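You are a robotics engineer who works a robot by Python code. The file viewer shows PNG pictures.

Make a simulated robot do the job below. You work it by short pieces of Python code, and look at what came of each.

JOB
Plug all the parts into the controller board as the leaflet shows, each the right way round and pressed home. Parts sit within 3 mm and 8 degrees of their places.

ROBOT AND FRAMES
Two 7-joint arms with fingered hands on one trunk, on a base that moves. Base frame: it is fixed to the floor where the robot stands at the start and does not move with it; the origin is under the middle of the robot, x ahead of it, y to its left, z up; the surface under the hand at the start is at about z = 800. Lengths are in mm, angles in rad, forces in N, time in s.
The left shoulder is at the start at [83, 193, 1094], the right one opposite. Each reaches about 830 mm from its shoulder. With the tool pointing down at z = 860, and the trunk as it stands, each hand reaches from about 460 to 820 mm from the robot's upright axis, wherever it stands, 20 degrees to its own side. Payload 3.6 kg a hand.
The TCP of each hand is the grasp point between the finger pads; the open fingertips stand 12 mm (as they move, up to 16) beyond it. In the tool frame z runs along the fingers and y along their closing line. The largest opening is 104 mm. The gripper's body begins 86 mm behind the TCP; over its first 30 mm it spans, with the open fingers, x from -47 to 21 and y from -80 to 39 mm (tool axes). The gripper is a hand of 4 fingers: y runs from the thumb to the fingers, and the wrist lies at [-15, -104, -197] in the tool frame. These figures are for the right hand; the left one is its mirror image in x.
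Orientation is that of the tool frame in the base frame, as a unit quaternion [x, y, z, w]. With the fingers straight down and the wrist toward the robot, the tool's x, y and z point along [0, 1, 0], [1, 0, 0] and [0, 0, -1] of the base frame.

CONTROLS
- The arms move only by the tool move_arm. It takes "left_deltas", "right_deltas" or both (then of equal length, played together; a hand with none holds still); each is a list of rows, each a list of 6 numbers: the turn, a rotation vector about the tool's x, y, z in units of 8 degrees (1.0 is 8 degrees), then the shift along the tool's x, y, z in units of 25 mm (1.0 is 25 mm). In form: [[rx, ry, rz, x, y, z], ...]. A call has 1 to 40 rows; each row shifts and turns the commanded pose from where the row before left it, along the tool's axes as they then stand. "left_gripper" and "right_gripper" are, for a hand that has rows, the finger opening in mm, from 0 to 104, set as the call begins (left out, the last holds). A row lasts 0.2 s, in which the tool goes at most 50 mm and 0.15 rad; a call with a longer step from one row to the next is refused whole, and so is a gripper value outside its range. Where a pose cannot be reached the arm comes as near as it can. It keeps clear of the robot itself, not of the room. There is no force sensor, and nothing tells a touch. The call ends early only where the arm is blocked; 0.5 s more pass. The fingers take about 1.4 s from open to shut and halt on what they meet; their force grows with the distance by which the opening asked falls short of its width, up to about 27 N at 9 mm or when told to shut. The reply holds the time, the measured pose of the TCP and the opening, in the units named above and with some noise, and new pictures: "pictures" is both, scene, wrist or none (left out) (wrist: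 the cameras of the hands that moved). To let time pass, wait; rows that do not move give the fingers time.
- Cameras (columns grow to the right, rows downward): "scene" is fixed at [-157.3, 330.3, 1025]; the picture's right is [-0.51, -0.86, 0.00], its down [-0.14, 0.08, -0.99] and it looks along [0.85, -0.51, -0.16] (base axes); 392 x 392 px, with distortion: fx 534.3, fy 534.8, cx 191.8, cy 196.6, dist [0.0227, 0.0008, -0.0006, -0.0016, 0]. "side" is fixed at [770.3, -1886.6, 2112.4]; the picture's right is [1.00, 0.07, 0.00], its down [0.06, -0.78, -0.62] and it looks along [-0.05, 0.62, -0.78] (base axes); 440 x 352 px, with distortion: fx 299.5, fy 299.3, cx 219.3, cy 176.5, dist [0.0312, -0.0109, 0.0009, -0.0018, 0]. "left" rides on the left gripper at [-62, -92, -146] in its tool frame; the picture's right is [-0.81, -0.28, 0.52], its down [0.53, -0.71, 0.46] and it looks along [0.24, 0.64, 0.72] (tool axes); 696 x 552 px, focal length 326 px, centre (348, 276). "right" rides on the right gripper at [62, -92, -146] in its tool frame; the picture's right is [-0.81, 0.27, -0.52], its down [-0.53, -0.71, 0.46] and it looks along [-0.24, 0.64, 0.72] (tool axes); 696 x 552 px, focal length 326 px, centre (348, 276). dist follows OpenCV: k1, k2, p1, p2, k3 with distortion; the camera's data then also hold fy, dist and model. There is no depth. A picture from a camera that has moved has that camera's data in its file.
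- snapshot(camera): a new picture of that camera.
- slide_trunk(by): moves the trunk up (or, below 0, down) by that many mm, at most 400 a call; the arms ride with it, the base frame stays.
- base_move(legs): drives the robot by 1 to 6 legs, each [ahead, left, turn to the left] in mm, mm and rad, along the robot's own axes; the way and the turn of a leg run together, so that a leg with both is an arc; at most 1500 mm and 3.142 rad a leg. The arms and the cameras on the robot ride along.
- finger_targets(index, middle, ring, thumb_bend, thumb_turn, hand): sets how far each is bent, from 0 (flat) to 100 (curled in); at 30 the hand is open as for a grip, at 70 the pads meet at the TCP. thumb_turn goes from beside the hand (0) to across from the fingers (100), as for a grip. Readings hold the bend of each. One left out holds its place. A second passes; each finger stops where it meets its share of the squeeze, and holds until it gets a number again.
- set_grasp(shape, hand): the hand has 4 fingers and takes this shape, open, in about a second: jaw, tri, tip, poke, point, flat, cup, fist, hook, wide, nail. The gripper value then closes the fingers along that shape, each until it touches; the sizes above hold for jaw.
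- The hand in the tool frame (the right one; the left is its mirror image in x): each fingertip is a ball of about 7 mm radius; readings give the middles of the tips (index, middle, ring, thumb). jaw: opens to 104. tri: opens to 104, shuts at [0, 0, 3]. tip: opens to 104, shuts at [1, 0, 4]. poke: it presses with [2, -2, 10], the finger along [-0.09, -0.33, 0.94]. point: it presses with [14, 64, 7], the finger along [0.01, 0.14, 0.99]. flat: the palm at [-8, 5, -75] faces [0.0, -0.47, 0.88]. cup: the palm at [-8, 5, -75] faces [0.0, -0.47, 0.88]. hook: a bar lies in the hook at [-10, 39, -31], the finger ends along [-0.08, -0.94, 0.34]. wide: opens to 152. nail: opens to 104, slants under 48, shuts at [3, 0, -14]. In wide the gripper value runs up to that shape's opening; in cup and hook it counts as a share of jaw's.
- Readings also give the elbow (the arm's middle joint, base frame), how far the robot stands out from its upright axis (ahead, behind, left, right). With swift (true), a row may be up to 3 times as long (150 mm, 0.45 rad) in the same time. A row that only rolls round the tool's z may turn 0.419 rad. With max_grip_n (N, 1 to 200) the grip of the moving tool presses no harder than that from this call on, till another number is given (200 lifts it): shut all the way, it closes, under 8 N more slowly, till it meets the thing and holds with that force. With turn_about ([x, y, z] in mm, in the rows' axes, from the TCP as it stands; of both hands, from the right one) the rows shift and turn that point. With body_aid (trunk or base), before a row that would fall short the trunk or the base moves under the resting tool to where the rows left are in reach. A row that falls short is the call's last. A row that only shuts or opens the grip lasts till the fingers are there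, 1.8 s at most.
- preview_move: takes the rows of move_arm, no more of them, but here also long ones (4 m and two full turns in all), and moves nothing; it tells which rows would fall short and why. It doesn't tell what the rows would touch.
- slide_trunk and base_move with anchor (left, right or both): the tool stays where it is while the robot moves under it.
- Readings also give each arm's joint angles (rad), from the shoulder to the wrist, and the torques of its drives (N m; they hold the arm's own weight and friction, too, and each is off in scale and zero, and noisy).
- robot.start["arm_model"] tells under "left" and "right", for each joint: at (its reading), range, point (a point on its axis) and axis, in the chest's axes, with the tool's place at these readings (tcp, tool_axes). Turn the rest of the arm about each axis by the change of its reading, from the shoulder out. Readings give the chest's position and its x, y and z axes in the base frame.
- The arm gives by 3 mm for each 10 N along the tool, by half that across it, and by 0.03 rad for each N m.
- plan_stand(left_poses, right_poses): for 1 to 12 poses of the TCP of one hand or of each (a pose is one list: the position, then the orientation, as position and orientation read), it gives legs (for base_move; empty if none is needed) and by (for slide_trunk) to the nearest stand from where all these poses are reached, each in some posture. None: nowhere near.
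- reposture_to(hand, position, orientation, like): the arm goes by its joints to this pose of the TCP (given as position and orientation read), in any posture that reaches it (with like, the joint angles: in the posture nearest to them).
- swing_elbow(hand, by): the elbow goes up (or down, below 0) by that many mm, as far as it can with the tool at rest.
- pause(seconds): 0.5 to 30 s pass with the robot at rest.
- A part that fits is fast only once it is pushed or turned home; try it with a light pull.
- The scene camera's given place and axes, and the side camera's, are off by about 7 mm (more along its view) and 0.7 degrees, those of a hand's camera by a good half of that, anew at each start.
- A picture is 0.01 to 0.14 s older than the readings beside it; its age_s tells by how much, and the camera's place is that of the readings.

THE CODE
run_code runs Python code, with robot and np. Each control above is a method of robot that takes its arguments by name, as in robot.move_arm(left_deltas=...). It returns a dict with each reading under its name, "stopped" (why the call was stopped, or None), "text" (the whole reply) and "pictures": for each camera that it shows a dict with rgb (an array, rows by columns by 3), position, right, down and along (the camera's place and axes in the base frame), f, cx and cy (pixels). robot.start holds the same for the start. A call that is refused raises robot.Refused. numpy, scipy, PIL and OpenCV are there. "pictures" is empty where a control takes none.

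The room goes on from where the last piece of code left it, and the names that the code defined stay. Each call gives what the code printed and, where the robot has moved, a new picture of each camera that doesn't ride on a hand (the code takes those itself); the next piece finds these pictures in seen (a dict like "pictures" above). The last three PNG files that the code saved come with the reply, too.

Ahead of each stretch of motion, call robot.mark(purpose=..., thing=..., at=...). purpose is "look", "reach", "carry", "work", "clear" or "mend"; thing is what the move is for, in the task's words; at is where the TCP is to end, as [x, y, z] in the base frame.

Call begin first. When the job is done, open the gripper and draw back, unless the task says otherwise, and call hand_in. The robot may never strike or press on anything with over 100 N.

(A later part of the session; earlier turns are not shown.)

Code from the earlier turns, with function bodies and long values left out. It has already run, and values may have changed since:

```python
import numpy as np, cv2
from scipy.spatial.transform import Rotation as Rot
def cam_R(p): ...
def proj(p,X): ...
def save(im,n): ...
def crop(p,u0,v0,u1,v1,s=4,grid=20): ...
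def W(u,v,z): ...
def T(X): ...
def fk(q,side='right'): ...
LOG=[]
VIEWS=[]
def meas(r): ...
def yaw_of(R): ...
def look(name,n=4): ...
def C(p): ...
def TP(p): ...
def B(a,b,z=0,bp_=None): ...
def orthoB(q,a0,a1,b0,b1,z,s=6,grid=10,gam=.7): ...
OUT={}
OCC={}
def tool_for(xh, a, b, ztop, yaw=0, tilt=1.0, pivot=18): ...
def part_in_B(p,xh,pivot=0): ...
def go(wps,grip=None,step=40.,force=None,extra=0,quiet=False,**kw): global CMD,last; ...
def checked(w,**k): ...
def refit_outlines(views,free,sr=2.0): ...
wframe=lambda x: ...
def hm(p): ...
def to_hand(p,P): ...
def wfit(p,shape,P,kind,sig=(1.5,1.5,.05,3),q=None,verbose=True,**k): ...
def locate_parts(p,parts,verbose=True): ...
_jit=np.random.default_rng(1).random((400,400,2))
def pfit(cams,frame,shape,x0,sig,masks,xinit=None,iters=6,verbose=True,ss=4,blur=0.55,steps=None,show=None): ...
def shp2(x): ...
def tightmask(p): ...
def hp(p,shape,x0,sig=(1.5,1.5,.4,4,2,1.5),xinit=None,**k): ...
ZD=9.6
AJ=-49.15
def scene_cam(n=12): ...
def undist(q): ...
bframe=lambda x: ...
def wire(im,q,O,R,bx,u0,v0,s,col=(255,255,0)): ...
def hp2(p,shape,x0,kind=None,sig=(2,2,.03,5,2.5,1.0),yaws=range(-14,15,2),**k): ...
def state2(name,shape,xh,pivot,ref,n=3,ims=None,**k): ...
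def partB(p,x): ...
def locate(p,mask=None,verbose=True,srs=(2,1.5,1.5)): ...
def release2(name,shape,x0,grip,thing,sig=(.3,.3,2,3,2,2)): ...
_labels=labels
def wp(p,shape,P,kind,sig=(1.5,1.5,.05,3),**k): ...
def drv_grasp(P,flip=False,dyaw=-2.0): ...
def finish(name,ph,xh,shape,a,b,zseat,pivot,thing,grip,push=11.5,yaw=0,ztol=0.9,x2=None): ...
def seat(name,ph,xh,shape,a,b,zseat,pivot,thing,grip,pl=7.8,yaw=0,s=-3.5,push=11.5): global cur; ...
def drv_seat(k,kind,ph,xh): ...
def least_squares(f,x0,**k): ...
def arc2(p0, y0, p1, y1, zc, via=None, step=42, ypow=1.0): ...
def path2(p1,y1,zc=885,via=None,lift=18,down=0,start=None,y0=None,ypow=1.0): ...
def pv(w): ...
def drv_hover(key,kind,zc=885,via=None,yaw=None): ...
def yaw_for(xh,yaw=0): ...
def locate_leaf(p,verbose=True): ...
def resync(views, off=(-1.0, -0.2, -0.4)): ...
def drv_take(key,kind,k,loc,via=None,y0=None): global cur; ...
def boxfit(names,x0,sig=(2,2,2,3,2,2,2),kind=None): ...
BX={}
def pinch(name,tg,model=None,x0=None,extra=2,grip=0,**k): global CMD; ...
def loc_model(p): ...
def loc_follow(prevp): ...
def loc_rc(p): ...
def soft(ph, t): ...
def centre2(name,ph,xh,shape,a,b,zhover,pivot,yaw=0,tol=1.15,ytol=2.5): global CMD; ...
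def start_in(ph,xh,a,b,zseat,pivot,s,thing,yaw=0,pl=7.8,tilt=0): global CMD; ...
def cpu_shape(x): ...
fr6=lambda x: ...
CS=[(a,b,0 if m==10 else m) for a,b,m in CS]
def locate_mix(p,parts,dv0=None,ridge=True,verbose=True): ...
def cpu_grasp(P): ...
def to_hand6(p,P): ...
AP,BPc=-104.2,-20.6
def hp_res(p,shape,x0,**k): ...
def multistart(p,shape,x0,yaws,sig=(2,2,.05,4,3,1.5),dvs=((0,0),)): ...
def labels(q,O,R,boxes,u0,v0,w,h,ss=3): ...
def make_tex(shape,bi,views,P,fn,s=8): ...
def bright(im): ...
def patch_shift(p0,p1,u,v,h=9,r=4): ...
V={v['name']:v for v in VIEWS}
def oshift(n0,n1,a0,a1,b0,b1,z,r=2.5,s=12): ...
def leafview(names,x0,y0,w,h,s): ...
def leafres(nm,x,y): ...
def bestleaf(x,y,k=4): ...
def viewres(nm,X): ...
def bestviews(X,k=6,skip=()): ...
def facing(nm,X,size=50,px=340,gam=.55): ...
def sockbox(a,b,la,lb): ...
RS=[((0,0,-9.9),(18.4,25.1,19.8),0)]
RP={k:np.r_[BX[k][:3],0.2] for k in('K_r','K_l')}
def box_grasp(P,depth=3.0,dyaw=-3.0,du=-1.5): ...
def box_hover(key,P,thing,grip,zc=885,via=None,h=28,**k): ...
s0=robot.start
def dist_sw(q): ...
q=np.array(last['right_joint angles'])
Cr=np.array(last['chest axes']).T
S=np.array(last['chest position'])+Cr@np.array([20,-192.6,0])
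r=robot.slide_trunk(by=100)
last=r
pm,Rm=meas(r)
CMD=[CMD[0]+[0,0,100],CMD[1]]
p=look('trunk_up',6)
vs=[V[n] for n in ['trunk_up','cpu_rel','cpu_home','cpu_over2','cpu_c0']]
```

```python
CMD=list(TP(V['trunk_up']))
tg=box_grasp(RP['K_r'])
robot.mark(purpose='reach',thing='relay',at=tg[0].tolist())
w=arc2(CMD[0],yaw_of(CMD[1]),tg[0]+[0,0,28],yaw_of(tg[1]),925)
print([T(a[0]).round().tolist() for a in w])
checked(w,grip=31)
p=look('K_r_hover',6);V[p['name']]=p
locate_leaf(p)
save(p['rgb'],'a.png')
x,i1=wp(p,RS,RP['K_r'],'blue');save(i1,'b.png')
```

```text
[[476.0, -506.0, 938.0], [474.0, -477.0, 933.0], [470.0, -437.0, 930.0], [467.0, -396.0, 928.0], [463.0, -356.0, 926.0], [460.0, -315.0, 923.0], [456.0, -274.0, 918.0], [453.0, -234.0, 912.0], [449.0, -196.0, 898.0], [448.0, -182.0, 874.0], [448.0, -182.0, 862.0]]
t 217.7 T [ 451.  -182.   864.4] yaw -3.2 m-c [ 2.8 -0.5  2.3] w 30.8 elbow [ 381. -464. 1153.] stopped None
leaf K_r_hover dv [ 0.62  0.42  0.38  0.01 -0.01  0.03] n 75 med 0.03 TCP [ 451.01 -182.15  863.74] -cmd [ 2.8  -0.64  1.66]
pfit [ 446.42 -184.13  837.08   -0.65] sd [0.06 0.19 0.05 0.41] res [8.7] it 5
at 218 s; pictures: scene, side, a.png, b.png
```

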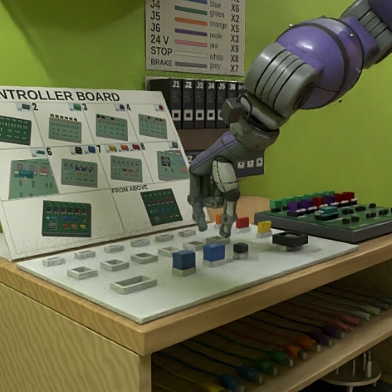

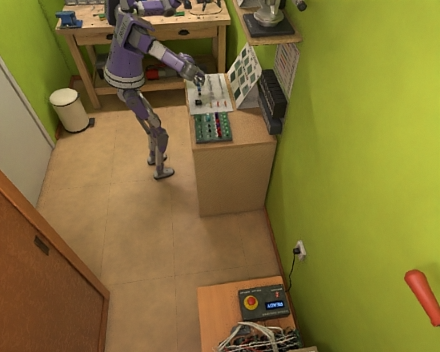

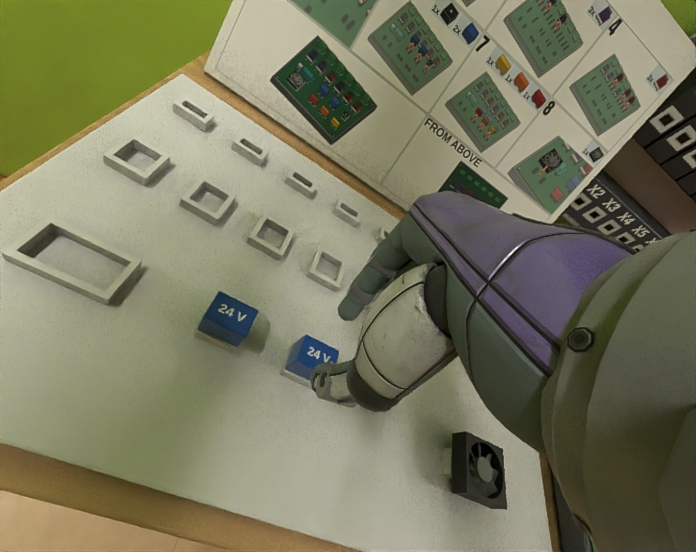

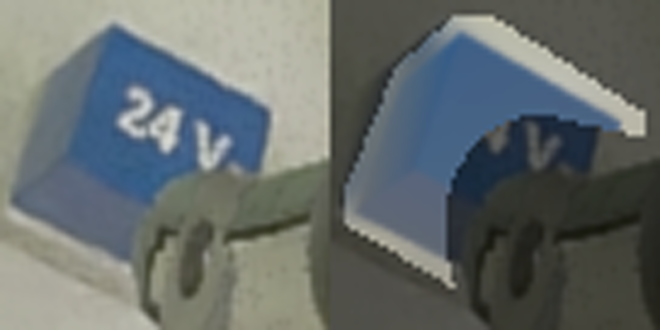

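```python
q=C(p);sh=[]
st4=np.array([.2,.2,.2,.8])
xl=pfit([q],wframe,lambda x:RS,RP['K_l'],(1.5,1.5,.05,3),[hm(p)],show=sh,steps=st4)
vs=['K_r_hover','rB_open','rA_open','rA_hover']
xl2=pfit([C(V[n]) for n in vs],wframe,lambda x:[((0,0,-x[6]/2),(x[4],x[5],x[6]),0)],np.r_[xl,18.4,25.1,19.8],(1.5,1.5,1,3,1,1,1),[hm(V[n]) for n in vs],steps=np.array([.2,.2,.2,.8,.2,.2,.2]))
tex=make_tex(RS,0,[q],xl,lambda im:(im[...,0]>0.5*(np.median(im[...,0])+np.percentile(im[...,0],99)))&(np.pad(np.ones((im.shape[0]-40,im.shape[1]-40),bool),20)))
xl=pfit([q],wframe,lambda x:RS,xl,(1.5,1.5,.05,3),[hm(p)],show=sh,steps=st4)
xr=pfit([q],wframe,lambda x:RS,RP['K_r'],(1.5,1.5,.05,3),[tightmask(p)],show=sh,steps=st4)
save(np.vstack(sh),'b.png');save(cv2.resize(tex,None,fx=2,fy=2),'a.png')
```

```text
pfit [ 446.07 -123.75  837.15    0.35] sd [0.04 0.03 0.05 0.16] res [5.1] it 4
pfit [ 446.4  -123.66  837.53    0.54   18.17   25.04   19.53] sd [0.02 0.03 0.04 0.1  0.04 0.05 0.06] res [6.3 4.9 5.4 5.5] it 5
pfit [ 446.06 -123.75  837.17    0.38] sd [0.03 0.01 0.05 0.12] res [5.] it 0
pfit [ 446.42 -181.68  837.1     0.2 ] sd [0.03 0.03 0.05 0.18] res [5.5] it 5
at 218 s; pictures: b.png, a.png
```

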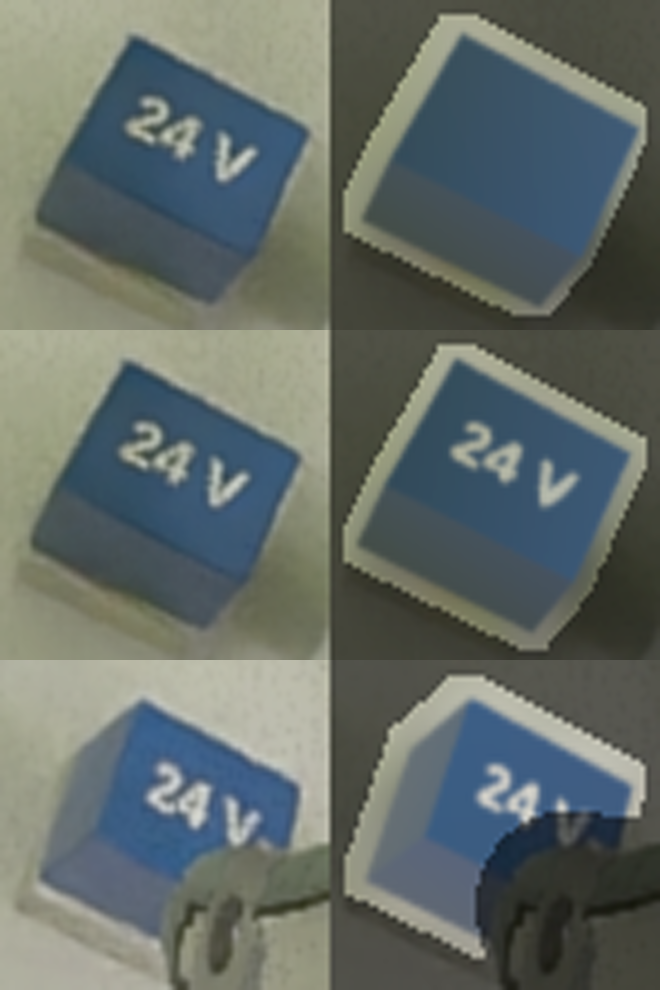

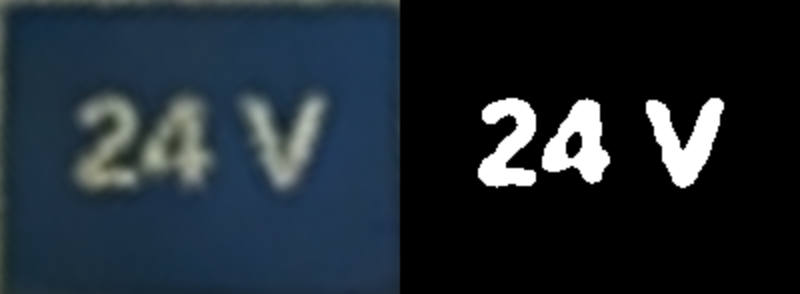

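```python
RP['K_r']=xr;RP['K_l']=xl
pa,pb=pinch('K_r',box_grasp(xr,depth=3.3),grip=6);V[pa['name']]=pa;V[pb['name']]=pb
locate_leaf(pa)
xa=pfit([C(pa)],wframe,lambda x:RS,xr,(1.5,1.5,.05,3),[tightmask(pa)],steps=st4)
x0=to_hand(pa,xa);print('expected',x0.round(2))
xh,i2=hp2(pb,RS,x0,'blue');print(last['right_gripper_width'],last['right_fingertips'])
save(np.vstack([i2,np.hstack([crop(pa,290,295,372.5,377.5,4),crop(pb,290,295,372.5,377.5,4)])]),'a.png')
```

```text
t 220.0 T [ 447.3 -181.7  833.3] yaw -2.8 m-c [-0.6  0.6 -0.5] w 14.7 elbow [ 374. -460. 1134.] stopped None
leaf K_r_open dv [ 0.72  0.16  0.74  0.07 -0.01 -0.  ] n 72 med 0.03 TCP [ 447.99 -181.79  833.48] -cmd [ 0.09  0.47 -0.32]
pfit [ 446.52 -181.64  837.1     0.1 ] sd [0.04 0.03 0.04 0.2 ] res [5.4] it 2
expected [-1.46  0.08  3.62  2.75  0.    0.  ]
pfit [-1.27 -0.73  3.62  6.24  3.33  1.44] sd [0.06 0.06 0.03 0.54 0.5  0.46] res [7.6] it 7
14.7 [[1.5, 13.3, 2.9], [-8.1, -4.1, -53.9], [-25.9, -6.5, -61.6], [0.1, -13.8, 2.4]]
at 220 s; pictures: scene, side, a.png
```

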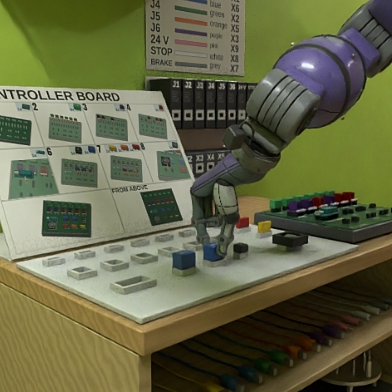

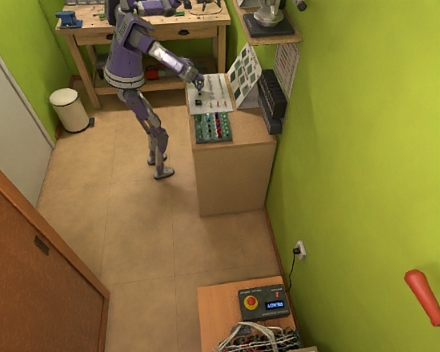

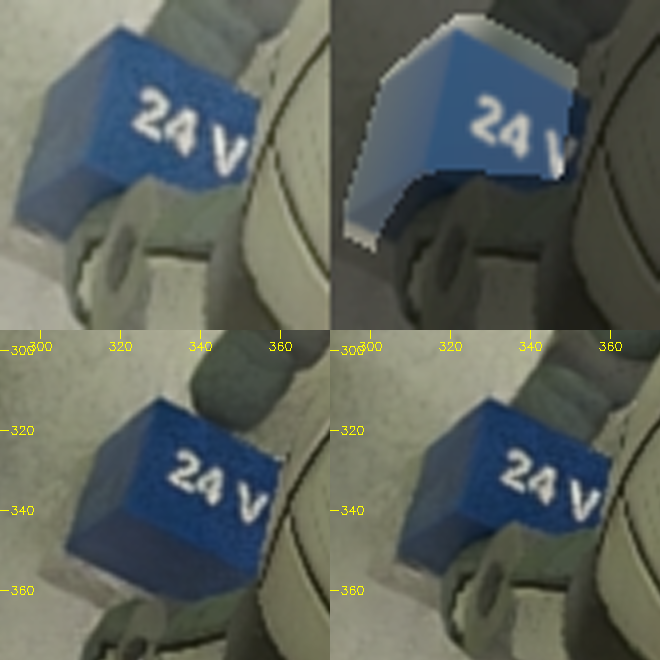

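```python
ZK=28.1
def box_carry(name,thing,pa,pb,xh,shape,kind,a,b,zseat,pivot,zc=888,via=None,yaw=0,gap=4.5,pl=7.8):
    resync([pa,pb])
    tg=tool_for(xh,a,b,zseat+pl+gap,yaw,0,pivot)
    robot.mark(purpose='carry',thing=thing,at=tg[0].tolist())
    checked(path2(tg[0],yaw_for(xh,yaw),zc,via,lift=18,down=10))
    ph=look(name+'_hover',6);V[ph['name']]=ph;locate(ph);xh,i3=hp2(ph,shape,xh,kind);print(part_in_B(ph,xh,pivot))
    return ph,xh,i3
def scene_zoom(X,n=20,w=70,h=44,s=10):
    q=undist(scene_cam(n));c=proj(q,X);u0,v0=int(c[0])-w//2,int(c[1])-h//2
    return (255*(crop(q,u0,v0,u0+w,v0+h,s,grid=10)/255.)**.7).astype(np.uint8)
aK,bK=OUT['K1'][:2]
ph,xh,i3=box_carry('K1','relay to K1',pa,pb,xh,RS,'blue',aK,bK,ZK,25)
save(np.vstack([i3,crop(ph,230,270,395,420,4)]),'a.png');save(scene_zoom(B(aK,bK,20)),'b.png')
x=pfit([C(ph),C(V['cpu_rel'])],bframe,lambda x:CS,[AP,BPc,ZD,0,0,0],(1,1,2,3,2,2),[tightmask(ph),tightmask(V['cpu_rel'])])
for z in (8.6,9.6,10.6,11.6):
    print(z,'corner',oshift('cpu_rel','K1_hover',-120,-111,0,10,z-.5,s=16),'| text',oshift('cpu_rel','K1_hover',-109,-99,-34,-15,z+9.5,s=16),'| usb',oshift('cpu_rel','K1_hover',-111,-97,-6,9,z+6.8,s=16))
print('board',oshift('cpu_rel','K1_hover',-132,-123,-15,5,0,s=16),oshift('cpu_rel','K1_hover',-100,-86,8,16,0,s=16))
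```

```text
t 223.3 T [ 477.6 -579.9  864.8] yaw -7.2 m-c [ 2.9 -0.1  2.3] w 14.0 elbow [ 209. -646. 1295.] stopped None
loc K1_hover dv [-2.57 -0.41 -1.46 -0.11 -0.15 -0.03] n 390 / 431 med 0.07 TCP_B [-100.13  -91.76   38.92] rot [-0.03 -0.06  5.81]
pfit [-0.97  0.13  3.62  4.18  0.9   0.49] sd [0.03 0.02 0.03 0.3  0.35 0.43] res [6.8] it 7
(array([-101.24551385,  -91.15322435,   17.54650426]), array([ 0.86966713,  0.37731151, -1.62680888]))
pfit [-103.97  -20.56   10.11    0.14    0.07   -0.83] sd [0.04 0.04 0.05 0.14 0.22 0.23] res [7.  6.6] it 5
8.6 corner da 0.06 db -1.88 cc 0.81 | text da -0.19 db 0.69 cc 0.96 | usb da 0.06 db -0.00 cc 0.87
9.6 corner da 0.12 db -2.00 cc 0.81 | text da -0.06 db 0.25 cc 0.96 | usb da 0.19 db -0.38 cc 0.90
10.6 corner da 0.19 db -2.19 cc 0.81 | text da 0.06 db -0.19 cc 0.96 | usb da 0.25 db -0.75 cc 0.92
11.6 corner da 0.25 db -2.38 cc 0.79 | text da 0.19 db -0.69 cc 0.96 | usb da 0.50 db -1.12 cc 0.94
board da 0.06 db -0.00 cc 0.98 da -1.38 db 0.44 cc 0.70
at 223 s; pictures: scene, side, a.png, b.png
```

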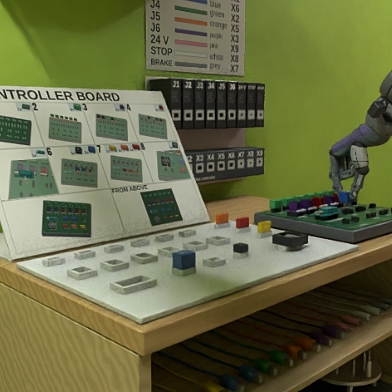

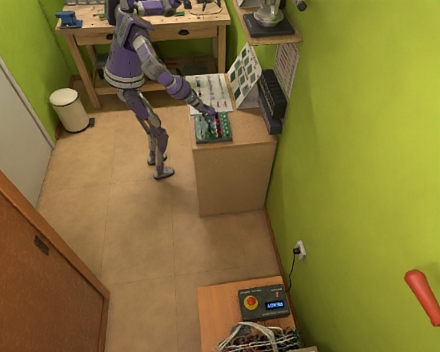

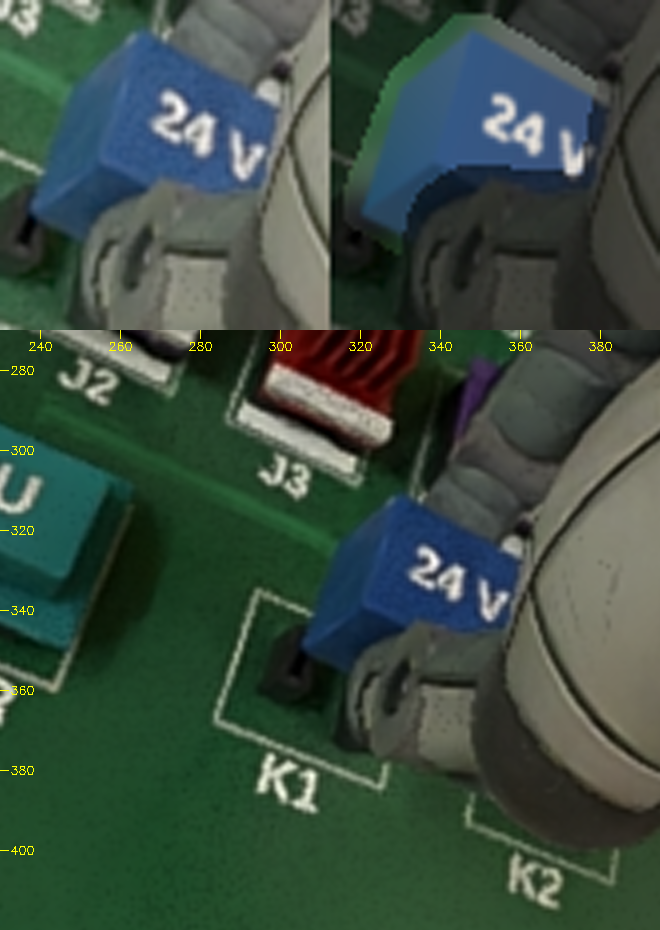

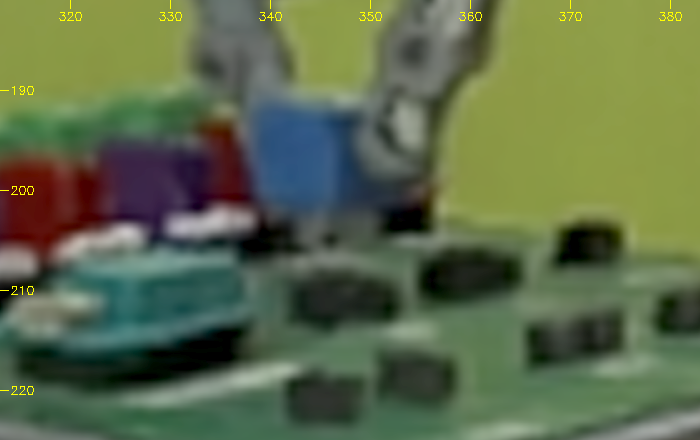

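```python
x=seat('K1',ph,xh,RS,aK,bK,ZK,25,'relay in K1',31)
OCC['R1']=[aK,bK,18.5,25.3,7,28.2]
```

```text
centred [array([-104.28,  -90.72,   12.54]), array([ 1.39,  0.21, -2.52])]
centred [array([-104.16,  -89.92,   12.42]), array([ 1.13, -0.08,  0.38])]
K1_a TCP [-102.4   -91.86   24.11] cmd [-103.13  -91.57   20.97] tip [-102.9   -91.12    2.75] rot [ 1.   0.1 -0.4] inhand [-0.4  0.3  3.6  1.5  1.   0.4] F [-4.3  0.4 14.1]
K1_home TCP [-102.06  -91.37   21.9 ] cmd [-103.13  -91.57   12.97] tip [-101.93  -91.4     0.54] rot [ 0.5 -1.2  0.5] inhand [-0.3 -0.3  3.6  2.6  0.6 -0.6] F [-4.8  1.2 29.7]
K1_pull TCP [-102.17  -91.22   23.76] cmd [-102.6   -91.47   24.7 ] tip [-103.19  -90.63    2.41] rot [ 0.6 -0.9  0.5] inhand [-1.4  0.3  3.6  2.4  0.7 -0.8] F [-2.3  0.1  3.1]
pfit [-104.28  -90.51   28.24   -0.6    -0.39   -1.36] sd [0.07 0.05 0.1  0.26 0.34 0.33] res [4.9] it 4
at 229 s; pictures: scene, side, a.png
```

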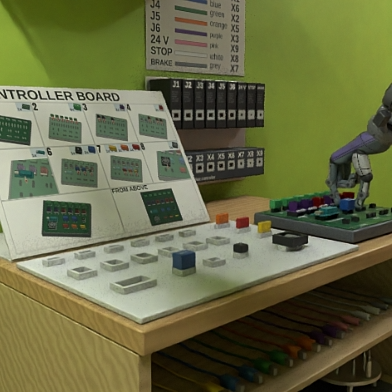

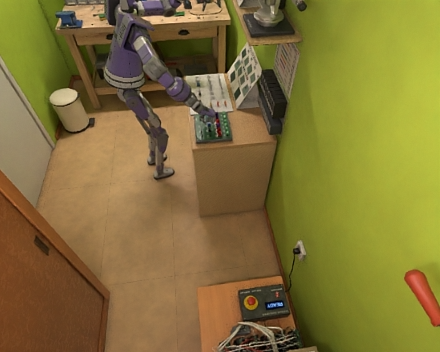

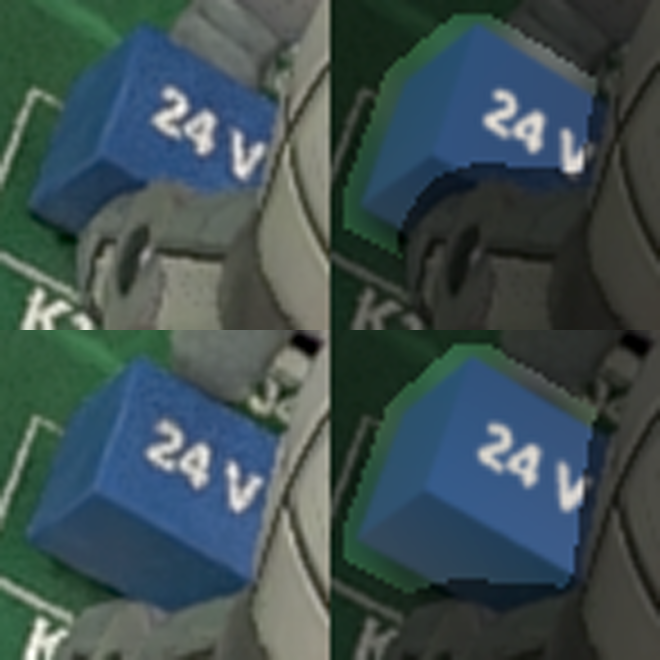

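```python
V.update({v['name']:v for v in VIEWS})
for n in ['K1_a','K1_pull','K1_rel']: print(n,oshift('K1_home',n,aK-5,aK+5,bK-3,bK+9,ZK,s=16))
resync([V['K1_rel']])
p=box_hover('K_l',RP['K_l'],'relay',31,zc=888,depth=3.3)
locate_leaf(p);sh=[]
xl=pfit([C(p)],wframe,lambda x:RS,RP['K_l'],(1.5,1.5,.05,3),[tightmask(p)],show=sh,steps=st4)
save(sh[0],'a.png')
```

```text
K1_a da 1.12 db -0.88 cc 0.98
K1_pull da -0.00 db -0.00 cc 0.97
K1_rel da -0.06 db -0.00 cc 0.97
t 232.9 T [ 446.3 -126.3  860.7] yaw -2.6 m-c [-1.2 -2.  -1.2] w 33.7 elbow [ 390. -410. 1131.] stopped None
leaf K_l_hover dv [ 0.04  0.18  0.6  -0.08 -0.07  0.09] n 76 med 0.04 TCP [ 447.59 -125.46  862.34] -cmd [ 0.06 -1.14  0.47]
pfit [ 446.11 -123.93  837.16    0.49] sd [0.03 0.03 0.05 0.17] res [5.] it 2
at 233 s; pictures: scene, side, a.png
```

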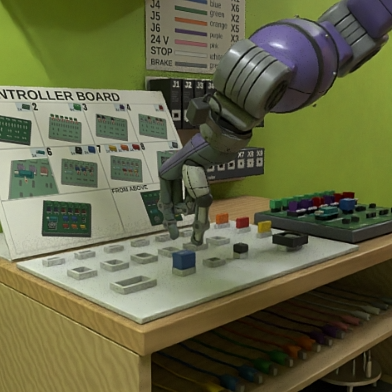

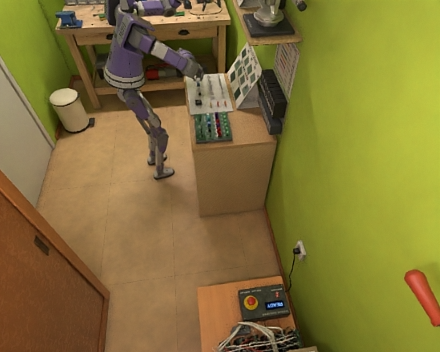

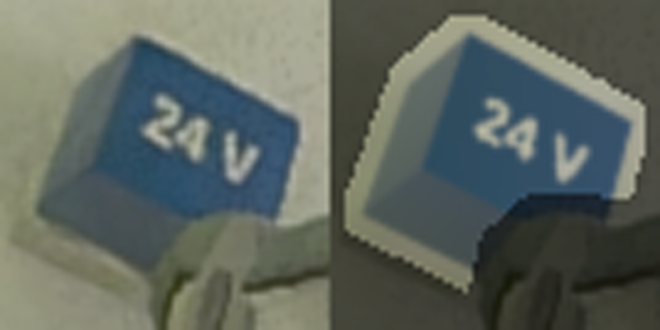

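```python
pa,pb=pinch('K_l',box_grasp(xl,depth=3.3),grip=6);V[pa['name']]=pa;V[pb['name']]=pb
locate_leaf(pa)
xa=pfit([C(pa)],wframe,lambda x:RS,xl,(1.5,1.5,.05,3),[tightmask(pa)],steps=st4)
x0=to_hand(pa,xa);print('expected',x0.round(2))
xh,i2=hp2(pb,RS,x0,'blue');print(last['right_gripper_width'],last['right_fingertips'])
save(i2,'a.png')
assert 10<last['right_gripper_width']<19 and 1.5<xh[2]<5.5 and np.abs(xh[:2]-x0[:2]).max()<3
def box_carry(name,thing,pa,pb,xh,shape,kind,a,b,zseat,pivot,zc=888,via=None,yaw=0,gap=4.5,pl=7.8,bias=(2.2,0,1.5),dy=1.2):
    resync([pa,pb]);CMD[0]=CMD[0]+W(*bias)
    tg=tool_for(xh,a,b,zseat+pl+gap,yaw,0,pivot)
    robot.mark(purpose='carry',thing=thing,at=tg[0].tolist())
    checked(path2(tg[0],yaw_for(xh,yaw)+dy,zc,via,lift=18,down=10))
    ph=look(name+'_hover',6);V[ph['name']]=ph;locate(ph);xh,i3=hp2(ph,shape,xh,kind);print(part_in_B(ph,xh,pivot))
    return ph,xh,i3
aK,bK=OUT['K2'][:2]
ph,xh,i3=box_carry('K2','relay to K2',pa,pb,xh,RS,'blue',aK,bK,ZK,25,zc=892)
save(np.vstack([i2,i3,crop(ph,230,270,395,420,4)]),'a.png');save(scene_zoom(B(aK,bK,20)),'b.png')
```

```text
t 235.3 T [ 447.8 -124.1  833.4] yaw -2.5 m-c [ 0.2  0.4 -0.5] w 15.2 elbow [ 385. -406. 1121.] stopped None
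leaf K_l_open dv [-0.09 -0.38  0.3   0.08  0.01 -0.04] n 75 med 0.03 TCP [ 448.23 -123.76  834.61] -cmd [0.65 0.73 0.74]
pfit [ 446.13 -124.    837.18    0.22] sd [0.04 0.03 0.05 0.19] res [4.7] it 2
expected [-2.09 -0.32  2.57  2.64  0.    0.  ]
pfit [-1.74 -5.26  2.57  0.08 -3.39  0.48] sd [0.15 0.12 0.03 1.12 0.8  0.85] res [8.2] it 7
15.2 [[1.4, 13.5, 2.4], [-8.0, -2.5, -54.7], [-25.2, -5.8, -62.5], [0.9, -14.1, 2.4]]
Traceback (most recent call last):
  File "code120", line 7, in <module>
    assert 10<last['right_gripper_width']<19 and 1.5<xh[2]<5.5 and np.abs(xh[:2]-x0[:2]).max()<3
           ^^^^^^^^^^^^^^^^^^^^^^^^^^^^^^^^^^^^^^^^^^^^^^^^^^^^^^^^^^^^^^^^^^^^^^^^^^^^^^^^^^^^^
AssertionError
at 235 s; pictures: scene, side, a.png
```

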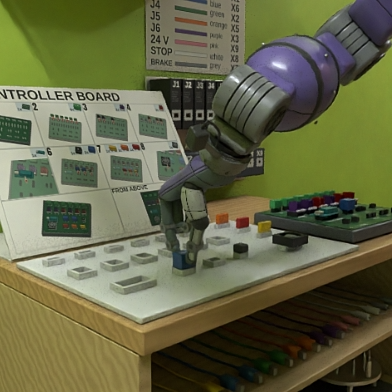

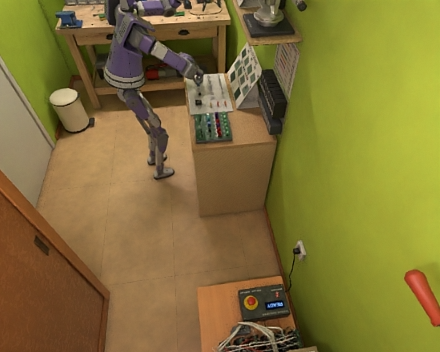

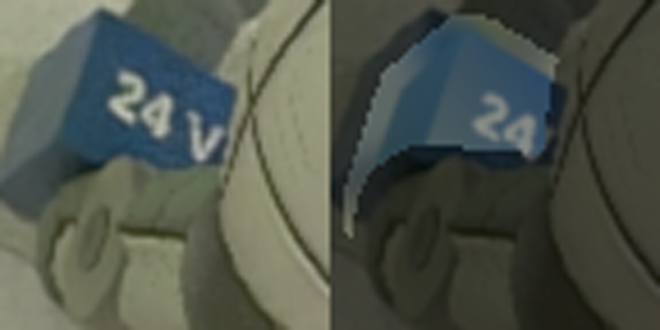

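```python
xh,i2=multistart(pb,RS,x0,(0,5,10),sig=(2,2,.03,5,2.5,1.0))
save(i2,'a.png')
assert np.abs(xh[:2]-x0[:2]).max()<3
def box_carry(name,thing,pa,pb,xh,shape,kind,a,b,zseat,pivot,zc=888,via=None,yaw=0,gap=4.5,pl=7.8,bias=(2.2,0,1.5),dy=1.2):
    resync([pa,pb]);CMD[0]=CMD[0]+W(*bias)
    tg=tool_for(xh,a,b,zseat+pl+gap,yaw,0,pivot)
    robot.mark(purpose='carry',thing=thing,at=tg[0].tolist())
    checked(path2(tg[0],yaw_for(xh,yaw)+dy,zc,via,lift=18,down=10))
    ph=look(name+'_hover',6);V[ph['name']]=ph;locate(ph)
    xh,i3=multistart(ph,shape,np.r_[xh[:4],0,0],(xh[3]-6,xh[3],xh[3]+6),sig=(2,2,.03,5,2.5,1.0));print(part_in_B(ph,xh,pivot))
    return ph,xh,i3
aK,bK=OUT['K2'][:2]
ph,xh,i3=box_carry('K2','relay to K2',pa,pb,xh,RS,'blue',aK,bK,ZK,25,zc=892)
save(np.vstack([i2,i3,crop(ph,230,270,395,420,4)]),'a.png');save(scene_zoom(B(aK,bK,20)),'b.png')
```

```text
5.2 [-1.95 -0.26  2.57  1.82  0.56  0.53]
5.1 [-1.96 -0.26  2.58  1.82  0.52  0.44]
5.1 [-1.95 -0.26  2.58  1.84  0.51  0.49]
t 239.2 T [ 471.2 -626.1  862. ] yaw -2.0 m-c [-2.7 -1.2 -1.6] w 14.9 elbow [ 195. -649. 1290.] stopped None
loc K2_hover dv [-1.54 -0.43  0.17 -0.02 -0.16  0.12] n 422 / 462 med 0.09 TCP_B [-105.27 -137.51   35.75] rot [ 0.06 -0.    0.56]
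6.6 [-1.56 -0.34  2.59  1.94  0.15 -0.05]
6.6 [-1.53 -0.35  2.58  2.48  0.45  0.26]
6.6 [-1.52 -0.34  2.58  2.34 -0.03  0.51]
(array([-106.82943387, -137.76996892,   13.33285145]), array([0.15151853, 0.00416884, 1.38178784]))
at 239 s; pictures: scene, side, a.png, b.png
```

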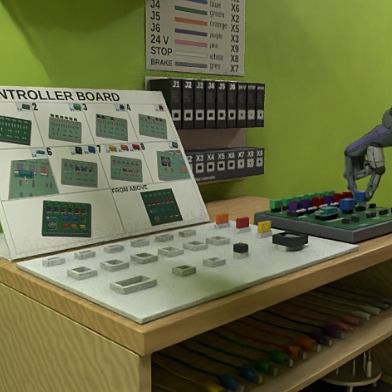

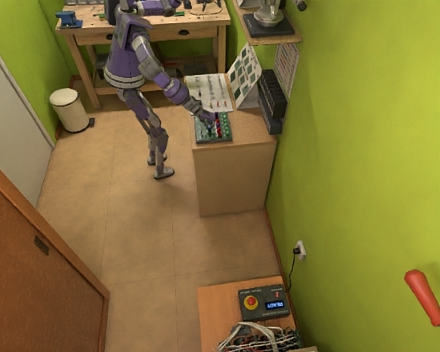

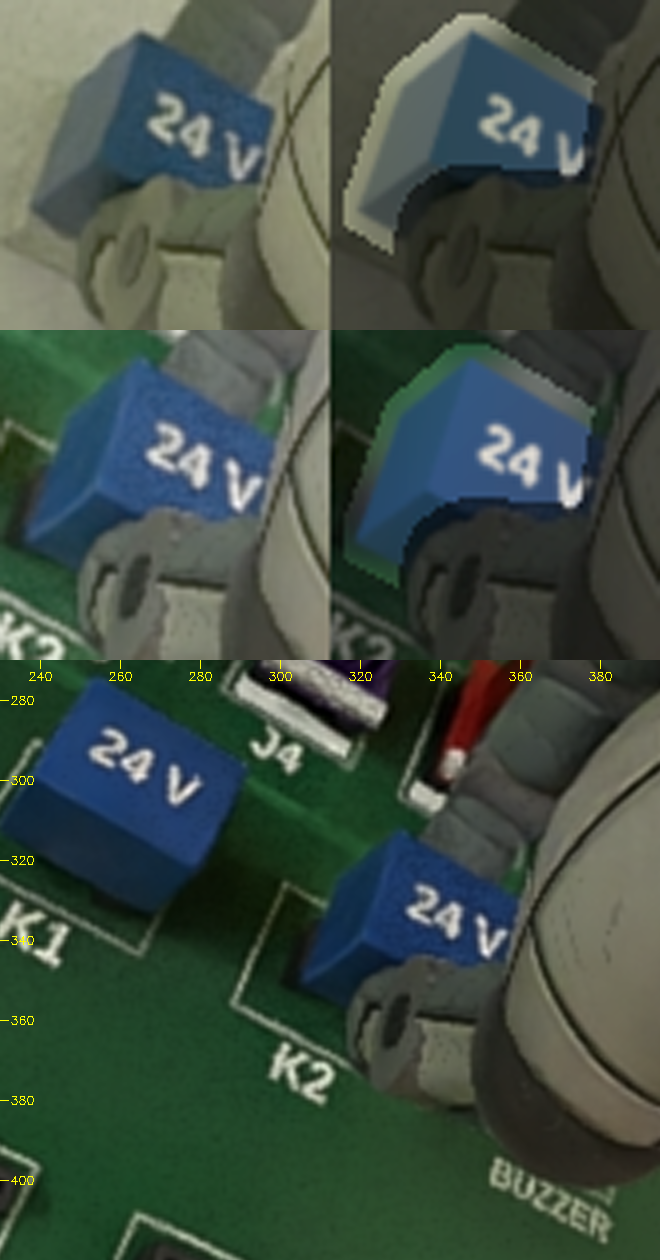

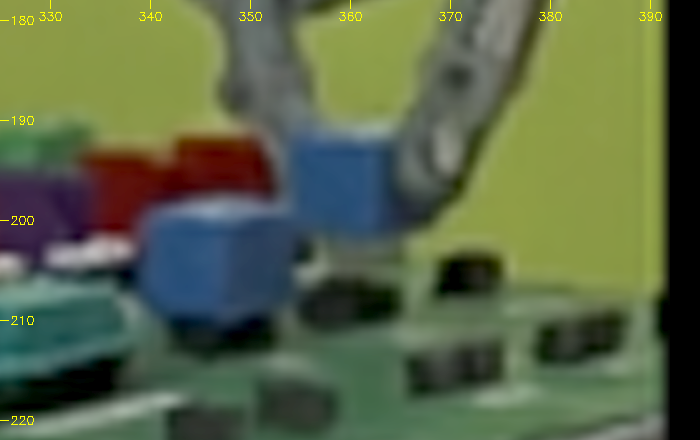

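```python
def finish(name,ph,xh,shape,a,b,zseat,pivot,thing,grip,push=11.5,yaw=0,ztol=0.9,x2=None,pull=3.8):
    t=tool_for(xh,a,b,zseat-push,yaw,0,pivot)
    go([(np.r_[CMD[0][:2],t[0][2]],CMD[1],2.7)],quiet=True)
    p,x2=state2(name+'_home',shape,xh if x2 is None else x2,pivot,ph);V[p['name']]=p
    assert part_in_B(p,x2,0)[0][2]<zseat+ztol,'not home'
    tph=TP(p)[0]
    robot.mark(purpose='work',thing='light pull on '+thing,at=tph.tolist())
    go([(np.r_[(CMD[0][:2]+tph[:2])/2,tph[2]+pull],CMD[1],7)],quiet=True)
    p,x2=state2(name+'_pull',shape,x2,pivot,ph);V[p['name']]=p
    sz=shape[0][1];o=oshift(name+'_home',name+'_pull',a-min(sz[0]/2+1.5,5),a+min(sz[0]/2+1.5,5),b-1,b+sz[1]/2+1.5,zseat,s=16);print('moved in pull',o)
    assert abs(float(o.split()[1]))<.4 and abs(float(o.split()[3]))<.4,'came up'
    p,x,im=release2(name,shape,[a,b,zseat,yaw,0,0],grip,thing);V[p['name']]=p
    return x,im
x=seat('K2',ph,xh,RS,aK,bK,ZK,25,'relay in K2',31,push=10.5)
OCC['R2']=[aK,bK,18.5,25.3,7,28.2]
```

```text
centred [array([-104.45, -136.43,   12.09]), array([0.14, 0.16, 0.05])]
K2_a TCP [-102.19 -136.4    26.19] cmd [-102.66 -136.41   22.01] tip [-103.   -136.65    3.78] rot [ 1.  -0.   1.3] inhand [-0.8 -0.7  2.6  3.2  1.   0.2] F [-4.8 -0.2 17.4]
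K2_home TCP [-102.15 -136.5    23.25] cmd [-102.66 -136.41   15.01] tip [-102.33 -137.04    0.85] rot [ 1.1 -1.2  1.6] inhand [-0.6 -1.1  2.6  3.6  1.2 -0.7] F [-9.3  0.5 35.7]
K2_pull TCP [-102.03 -136.43   25.68] cmd [-102.41 -136.45   27.05] tip [-104.24 -136.27    3.28] rot [0.8 0.3 1. ] inhand [-2.1 -0.3  2.6  2.9  0.8  0.3] F [-3.5 -0.5 -1.2]
moved in pull da 0.25 db -0.00 cc 0.98
pfit [-104.2  -136.5    28.8     0.17    0.35    0.05] sd [0.07 0.05 0.1  0.26 0.26 0.34] res [4.9] it 5
at 244 s; pictures: scene, side, a.png
```

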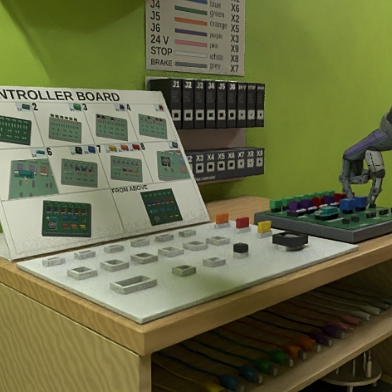

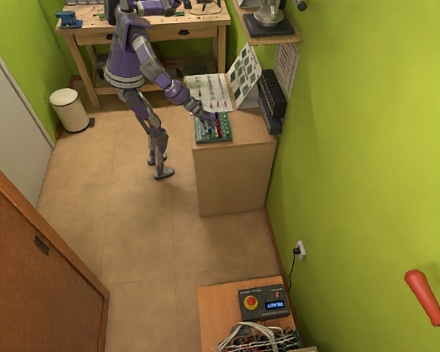

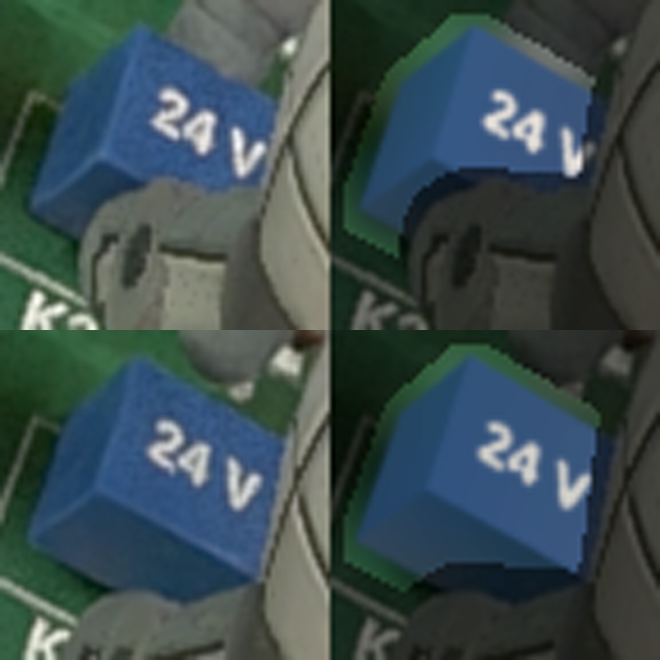

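```python
V.update({v['name']:v for v in VIEWS})
a1,b1=OUT['K1'][:2]
for vs in (['K1_rel','K2_rel'],['K2_rel'],['K1_rel','K2_hover']):
    pfit([C(V[n]) for n in vs],bframe,lambda x:RS,[a1,b1,ZK,0,0,0],(1,1,2,3,2,2),[tightmask(V[n]) for n in vs])
for n in ['K2_a','K2_home','K2_pull','K2_rel']:
    print(n,oshift('K2_home',n,aK-5,aK+5,bK-1,bK+9,ZK,s=16),'| K1:',oshift('K2_home',n,a1-5,a1+5,b1-9,b1+9,ZK,s=16))
    pfit([C(V[n])],bframe,lambda x:RS,[aK,bK,ZK,0,0,0],(.3,.3,2,3,2,2),[tightmask(V[n])])
for n in ['K1_a','K1_home','K1_pull','K1_rel']:
    pfit([C(V[n])],bframe,lambda x:RS,[a1,b1,ZK,0,0,0],(.3,.3,2,3,2,2),[tightmask(V[n])])
qs=undist(scene_cam(40));qq=dict(qs);qq['cx']=qs['cx']-1.0;qq['cy']=qs['cy']-.35
im=(255*(crop(qs,330,188,380,218,20,grid=5)/255.)**.7).astype(np.uint8);im2=im.copy()
for b_ in (b1,bK):
    O,R=bframe([aK,b_,ZK,0,0,0]);wire(im2,qq,O,R,RS,330,188,20)
save(np.vstack([im,im2]),'b.png')
```

```text
pfit [-104.24  -90.6    28.16    0.01    0.67   -1.34] sd [0.04 0.02 0.06 0.14 0.2  0.2 ] res [4.9 4.1] it 3
pfit [-104.53  -90.55   28.65    0.25    1.     -1.24] sd [0.06 0.02 0.1  0.16 0.24 0.23] res [4.] it 5
pfit [-104.25  -90.55   28.22    0.1     0.8    -0.98] sd [0.04 0.02 0.06 0.17 0.23 0.2 ] res [4.9 4.8] it 4
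K2_a da 1.75 db -0.75 cc 0.99 | K1: da -0.06 db -0.00 cc 0.97
pfit [-103.73 -136.59   29.86    1.32    0.4     0.59] sd [0.09 0.07 0.15 0.34 0.34 0.62] res [6.7] it 5
K2_home da -0.00 db -0.00 cc 1.00 | K1: da -0.00 db -0.00 cc 1.00
pfit [-104.2  -136.68   27.94    1.01    0.49   -0.85] sd [0.07 0.05 0.1  0.3  0.33 0.57] res [6.3] it 5
K2_pull da 0.25 db -0.00 cc 0.97 | K1: da -0.06 db -0.00 cc 0.97
pfit [-104.24 -136.55   28.41    0.58    0.31   -0.11] sd [0.08 0.05 0.12 0.3  0.31 0.43] res [6.2] it 5
K2_rel da 0.56 db -0.12 cc 0.97 | K1: da -0.06 db -0.00 cc 0.98
pfit [-104.2  -136.5    28.8     0.17    0.35    0.05] sd [0.07 0.05 0.1  0.26 0.26 0.34] res [4.9] it 5
pfit [-103.89  -90.84   29.33   -0.37    0.59   -0.47] sd [0.09 0.07 0.16 0.36 0.33 0.47] res [5.5] it 5
pfit [-104.34  -90.46   28.49    0.07    0.2    -0.18] sd [0.08 0.05 0.12 0.3  0.34 0.43] res [6.4] it 5
pfit [-104.17  -90.57   28.22   -0.26    0.16   -1.01] sd [0.08 0.05 0.11 0.3  0.35 0.39] res [6.5] it 5
pfit [-104.28  -90.51   28.24   -0.6    -0.39   -1.36] sd [0.07 0.05 0.1  0.26 0.34 0.33] res [4.9] it 4
at 244 s; pictures: b.png
```

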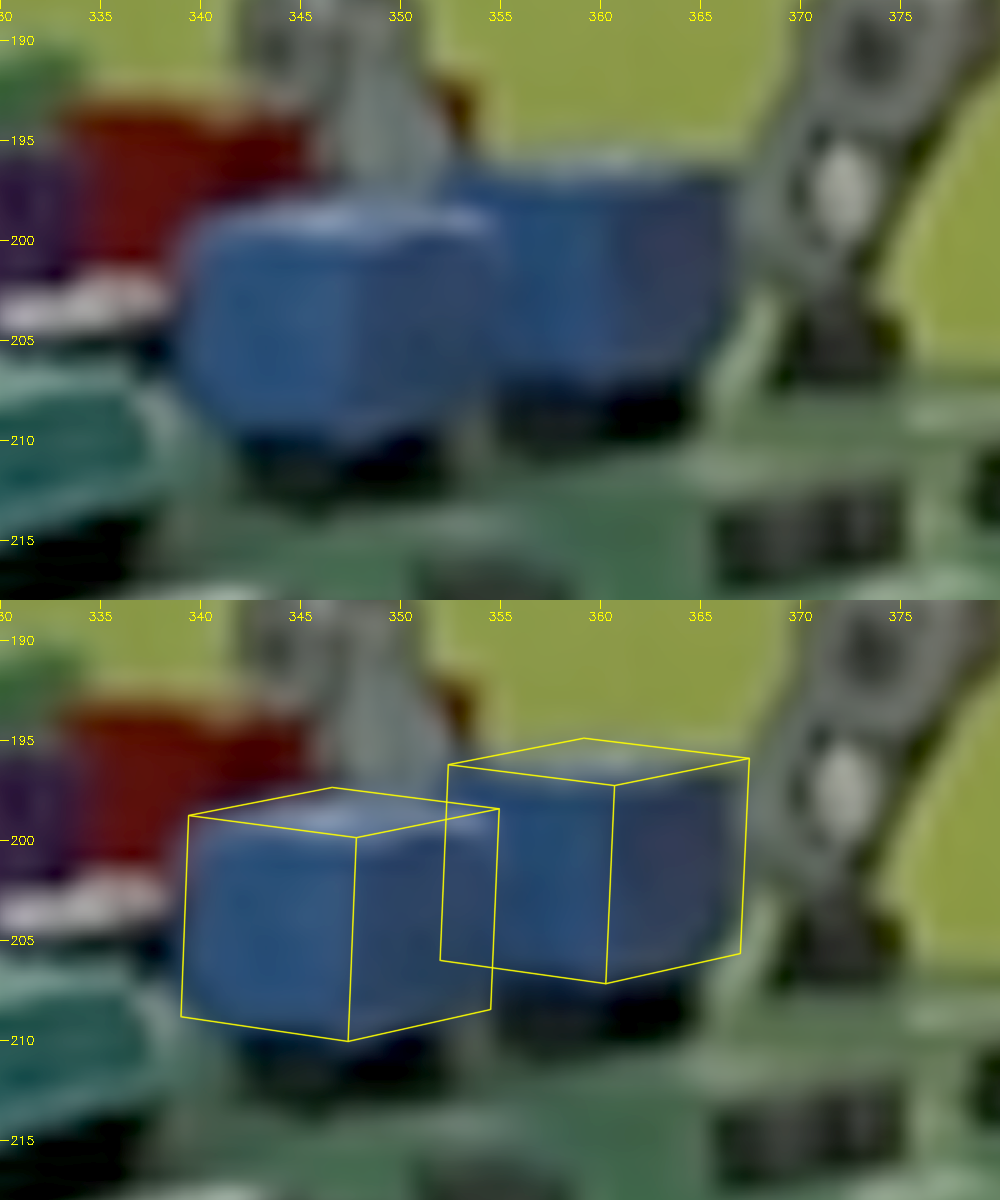

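```python
def oshift2(n0,n1,a0,a1,b0,b1,z,db,r=2.,s=20):
    A=orthoB(C(V[n0]),a0,a1,b0,b1,z,s=s,grid=0).astype(np.float32);Bb=orthoB(C(V[n1]),a0-r,a1+r,b0-r+db,b1+r+db,z,s=s,grid=0).astype(np.float32)
    cc=cv2.matchTemplate(Bb,A,cv2.TM_CCOEFF_NORMED);_,mx,_,(i,j)=cv2.minMaxLoc(cc);return 'da %.2f db %.2f cc %.2f'%(-(j/s-r),-(i/s-r),mx)
for n in ['K2_home','K2_pull','K2_rel']:
    print(n,'text',oshift2('K1_rel',n,a1-5,a1+5,b1-1,b1+9,ZK,bK-b1),'| bottom corner',oshift2('K1_rel',n,a1-12,a1-5,b1+10,b1+15.5,8.3,bK-b1),'| outline',oshift2('K1_rel',n,a1-14,a1-8,b1+12,b1+18,0,bK-b1))
for k in range(1,7):
    b=OUT['J%d'%k][1]
    print('J',k,[oshift('J%d_home'%k,'J%d_%s'%(k,s_),AJ-4,AJ+9,b+2,b+9,25,s=16) for s_ in('pull','rel')])
for k in range(1,7):
    b=OUT['M%d'%k][1]
    try:print('M',k,[oshift('M%d_home'%k,'M%d_%s'%(k,s_),-3,8,b+4,b+13,23.5,s=16) for s_ in('pull','rel')])
    except Exception as e:print(k,e)
ims=[orthoB(C(V[n]),-126,-84,b_-12,b_+26,ZK,s=11) for n,b_ in [('K1_rel',b1),('K2_home',bK),('K2_rel',bK)]]
h=min(i.shape[0] for i in ims);save(np.hstack([i[:h] for i in ims]),'a.png')
```

```text
K2_home text da -0.20 db -0.10 cc 0.97 | bottom corner da -0.15 db -0.50 cc 0.86 | outline da 0.05 db -0.00 cc 0.97
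K2_pull text da 0.05 db -0.10 cc 0.97 | bottom corner da -0.30 db -0.30 cc 0.91 | outline da -0.00 db -0.00 cc 0.96
K2_rel text da 0.40 db -0.25 cc 0.97 | bottom corner da -0.15 db -0.60 cc 0.89 | outline da -0.05 db -0.00 cc 0.97
J 1 ['da 0.31 db -0.00 cc 0.95', 'da -2.50 db -0.00 cc 0.95']
J 2 ['da 0.25 db 0.62 cc 0.94', 'da -2.50 db 0.62 cc 0.93']
J 3 ['da 0.56 db 0.12 cc 0.91', 'da -1.31 db -0.00 cc 0.86']
J 4 ['da -0.81 db 0.31 cc 0.93', 'da -2.50 db 0.12 cc 0.94']
J 5 ['da -0.00 db -0.06 cc 0.93', 'da -2.50 db -0.19 cc 0.91']
J 6 ['da 0.38 db -0.12 cc 0.93', 'da -2.50 db -0.25 cc 0.93']
1 'M1_home'
M 2 ['da 0.25 db -0.25 cc 0.92', 'da -0.00 db -0.31 cc 0.89']
M 3 ['da 0.12 db -0.25 cc 0.87', 'da 0.38 db -0.19 cc 0.77']
M 4 ['da 0.25 db -0.00 cc 0.89', 'da 0.31 db 0.06 cc 0.82']
M 5 ['da 0.12 db -0.31 cc 0.84', 'da -0.25 db -0.38 cc 0.82']
M 6 ['da 0.25 db -0.25 cc 0.83', 'da 0.19 db -0.19 cc 0.81']
at 244 s; pictures: a.png
```

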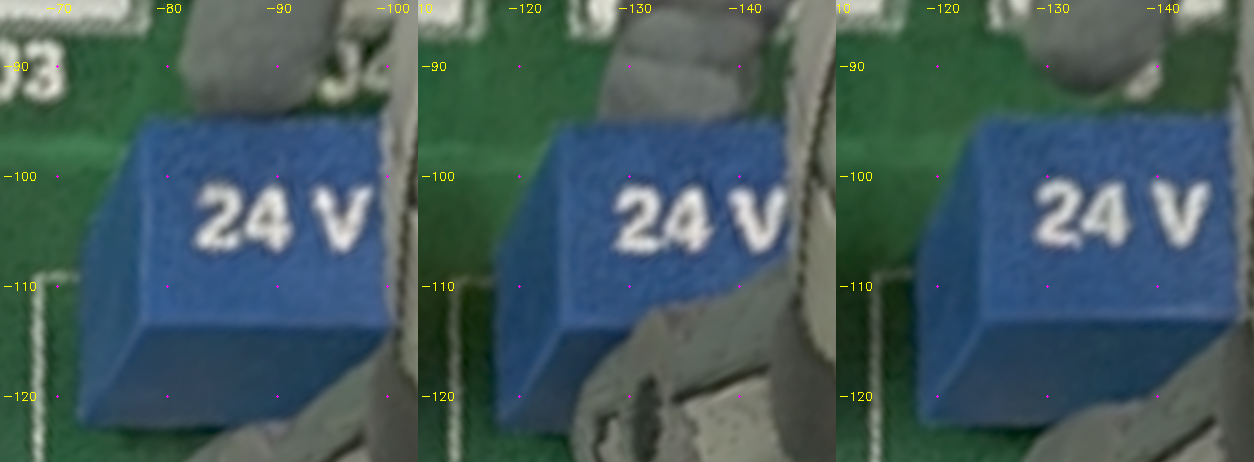

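```python
class RB(list): pass
def rbox(w,l,h,r,dot=0):
    s=RB([((0,0,-h/2),(w,l,h),0)]);s.r=r;s.dot=dot;return s
labels_box=labels if 'labels_box' not in globals() else labels_box
def labels(q,O,R,boxes,u0,v0,w,h,ss=3):
    if not isinstance(boxes,RB): return labels_box(q,O,R,boxes,u0,v0,w,h,ss)
    ce,sz,_=boxes[0];r=boxes.r;L=_labels(q,O,R,list(boxes),u0,v0,w,h,ss)
    vv,uu=np.nonzero(L>=0);J=np.tile(_jit,(3,3,1))[vv,uu];u=u0-.5+(uu+J[:,0])/ss;v=v0-.5+(vv+J[:,1])/ss
    d=np.c_[(u-q['cx'])/q['f'],(v-q['cy'])/q['f'],np.ones(len(u))]@(cam_R(q)@R);d/=np.linalg.norm(d,axis=1,keepdims=True)
    c=(q['position']-O)@R-np.array(ce);hs=np.array(sz)/2
    t=np.minimum((-hs-c)/d,(hs-c)/d).max(1)
    for it in range(22):
        P=c+d*t[:,None];e=np.maximum(np.abs(P)-(hs-r),0);ds=np.linalg.norm(e,axis=1)-r;t=t+np.minimum(ds,5)
    n=e/np.maximum(np.linalg.norm(e,axis=1,keepdims=True),1e-9);lab=((n>.38)*[1,2,4]).sum(1)
    lab=np.where((lab&4>0)&(P[:,2]<0),8,lab)
    if boxes.dot: lab=np.where((np.hypot(P[:,0],P[:,1])<boxes.dot)&(P[:,2]>0),99,lab)
    L[vv,uu]=np.where(ds<.06,lab,-1);return L
X=W(447,-237.9,823)
vs=bestviews(X,6);print(vs)
vs=[n for n in vs if n!='R0'][:5];sh=[]
xb=pfit([C(V[n]) for n in vs],wframe,lambda x:rbox(x[4],x[5],x[6],x[7],x[8]),[447,-237.9,828.8,0,17,17,12,2.5,2.2],(1.5,1.5,1,3,1,1,1,1,.5),[tightmask(V[n]) for n in vs],steps=np.array([.2,.2,.2,.8,.2,.2,.2,.2,.1]),show=sh)
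save(np.vstack(sh),'a.png')
```

```text
['rA_open', 'rA_hover', 'K_l_open', 'rB_hover', 'K_l_hover', 'R0']
pfit [ 447.3  -238.22  829.61    0.62   17.47   17.52   13.13    3.18    2.17] sd [0.01 0.02 0.03 0.14 0.04 0.06 0.09 0.05 0.02] res [5.9 5.9 5.6 8.9 4.5] it 5
at 244 s; pictures: a.png
```

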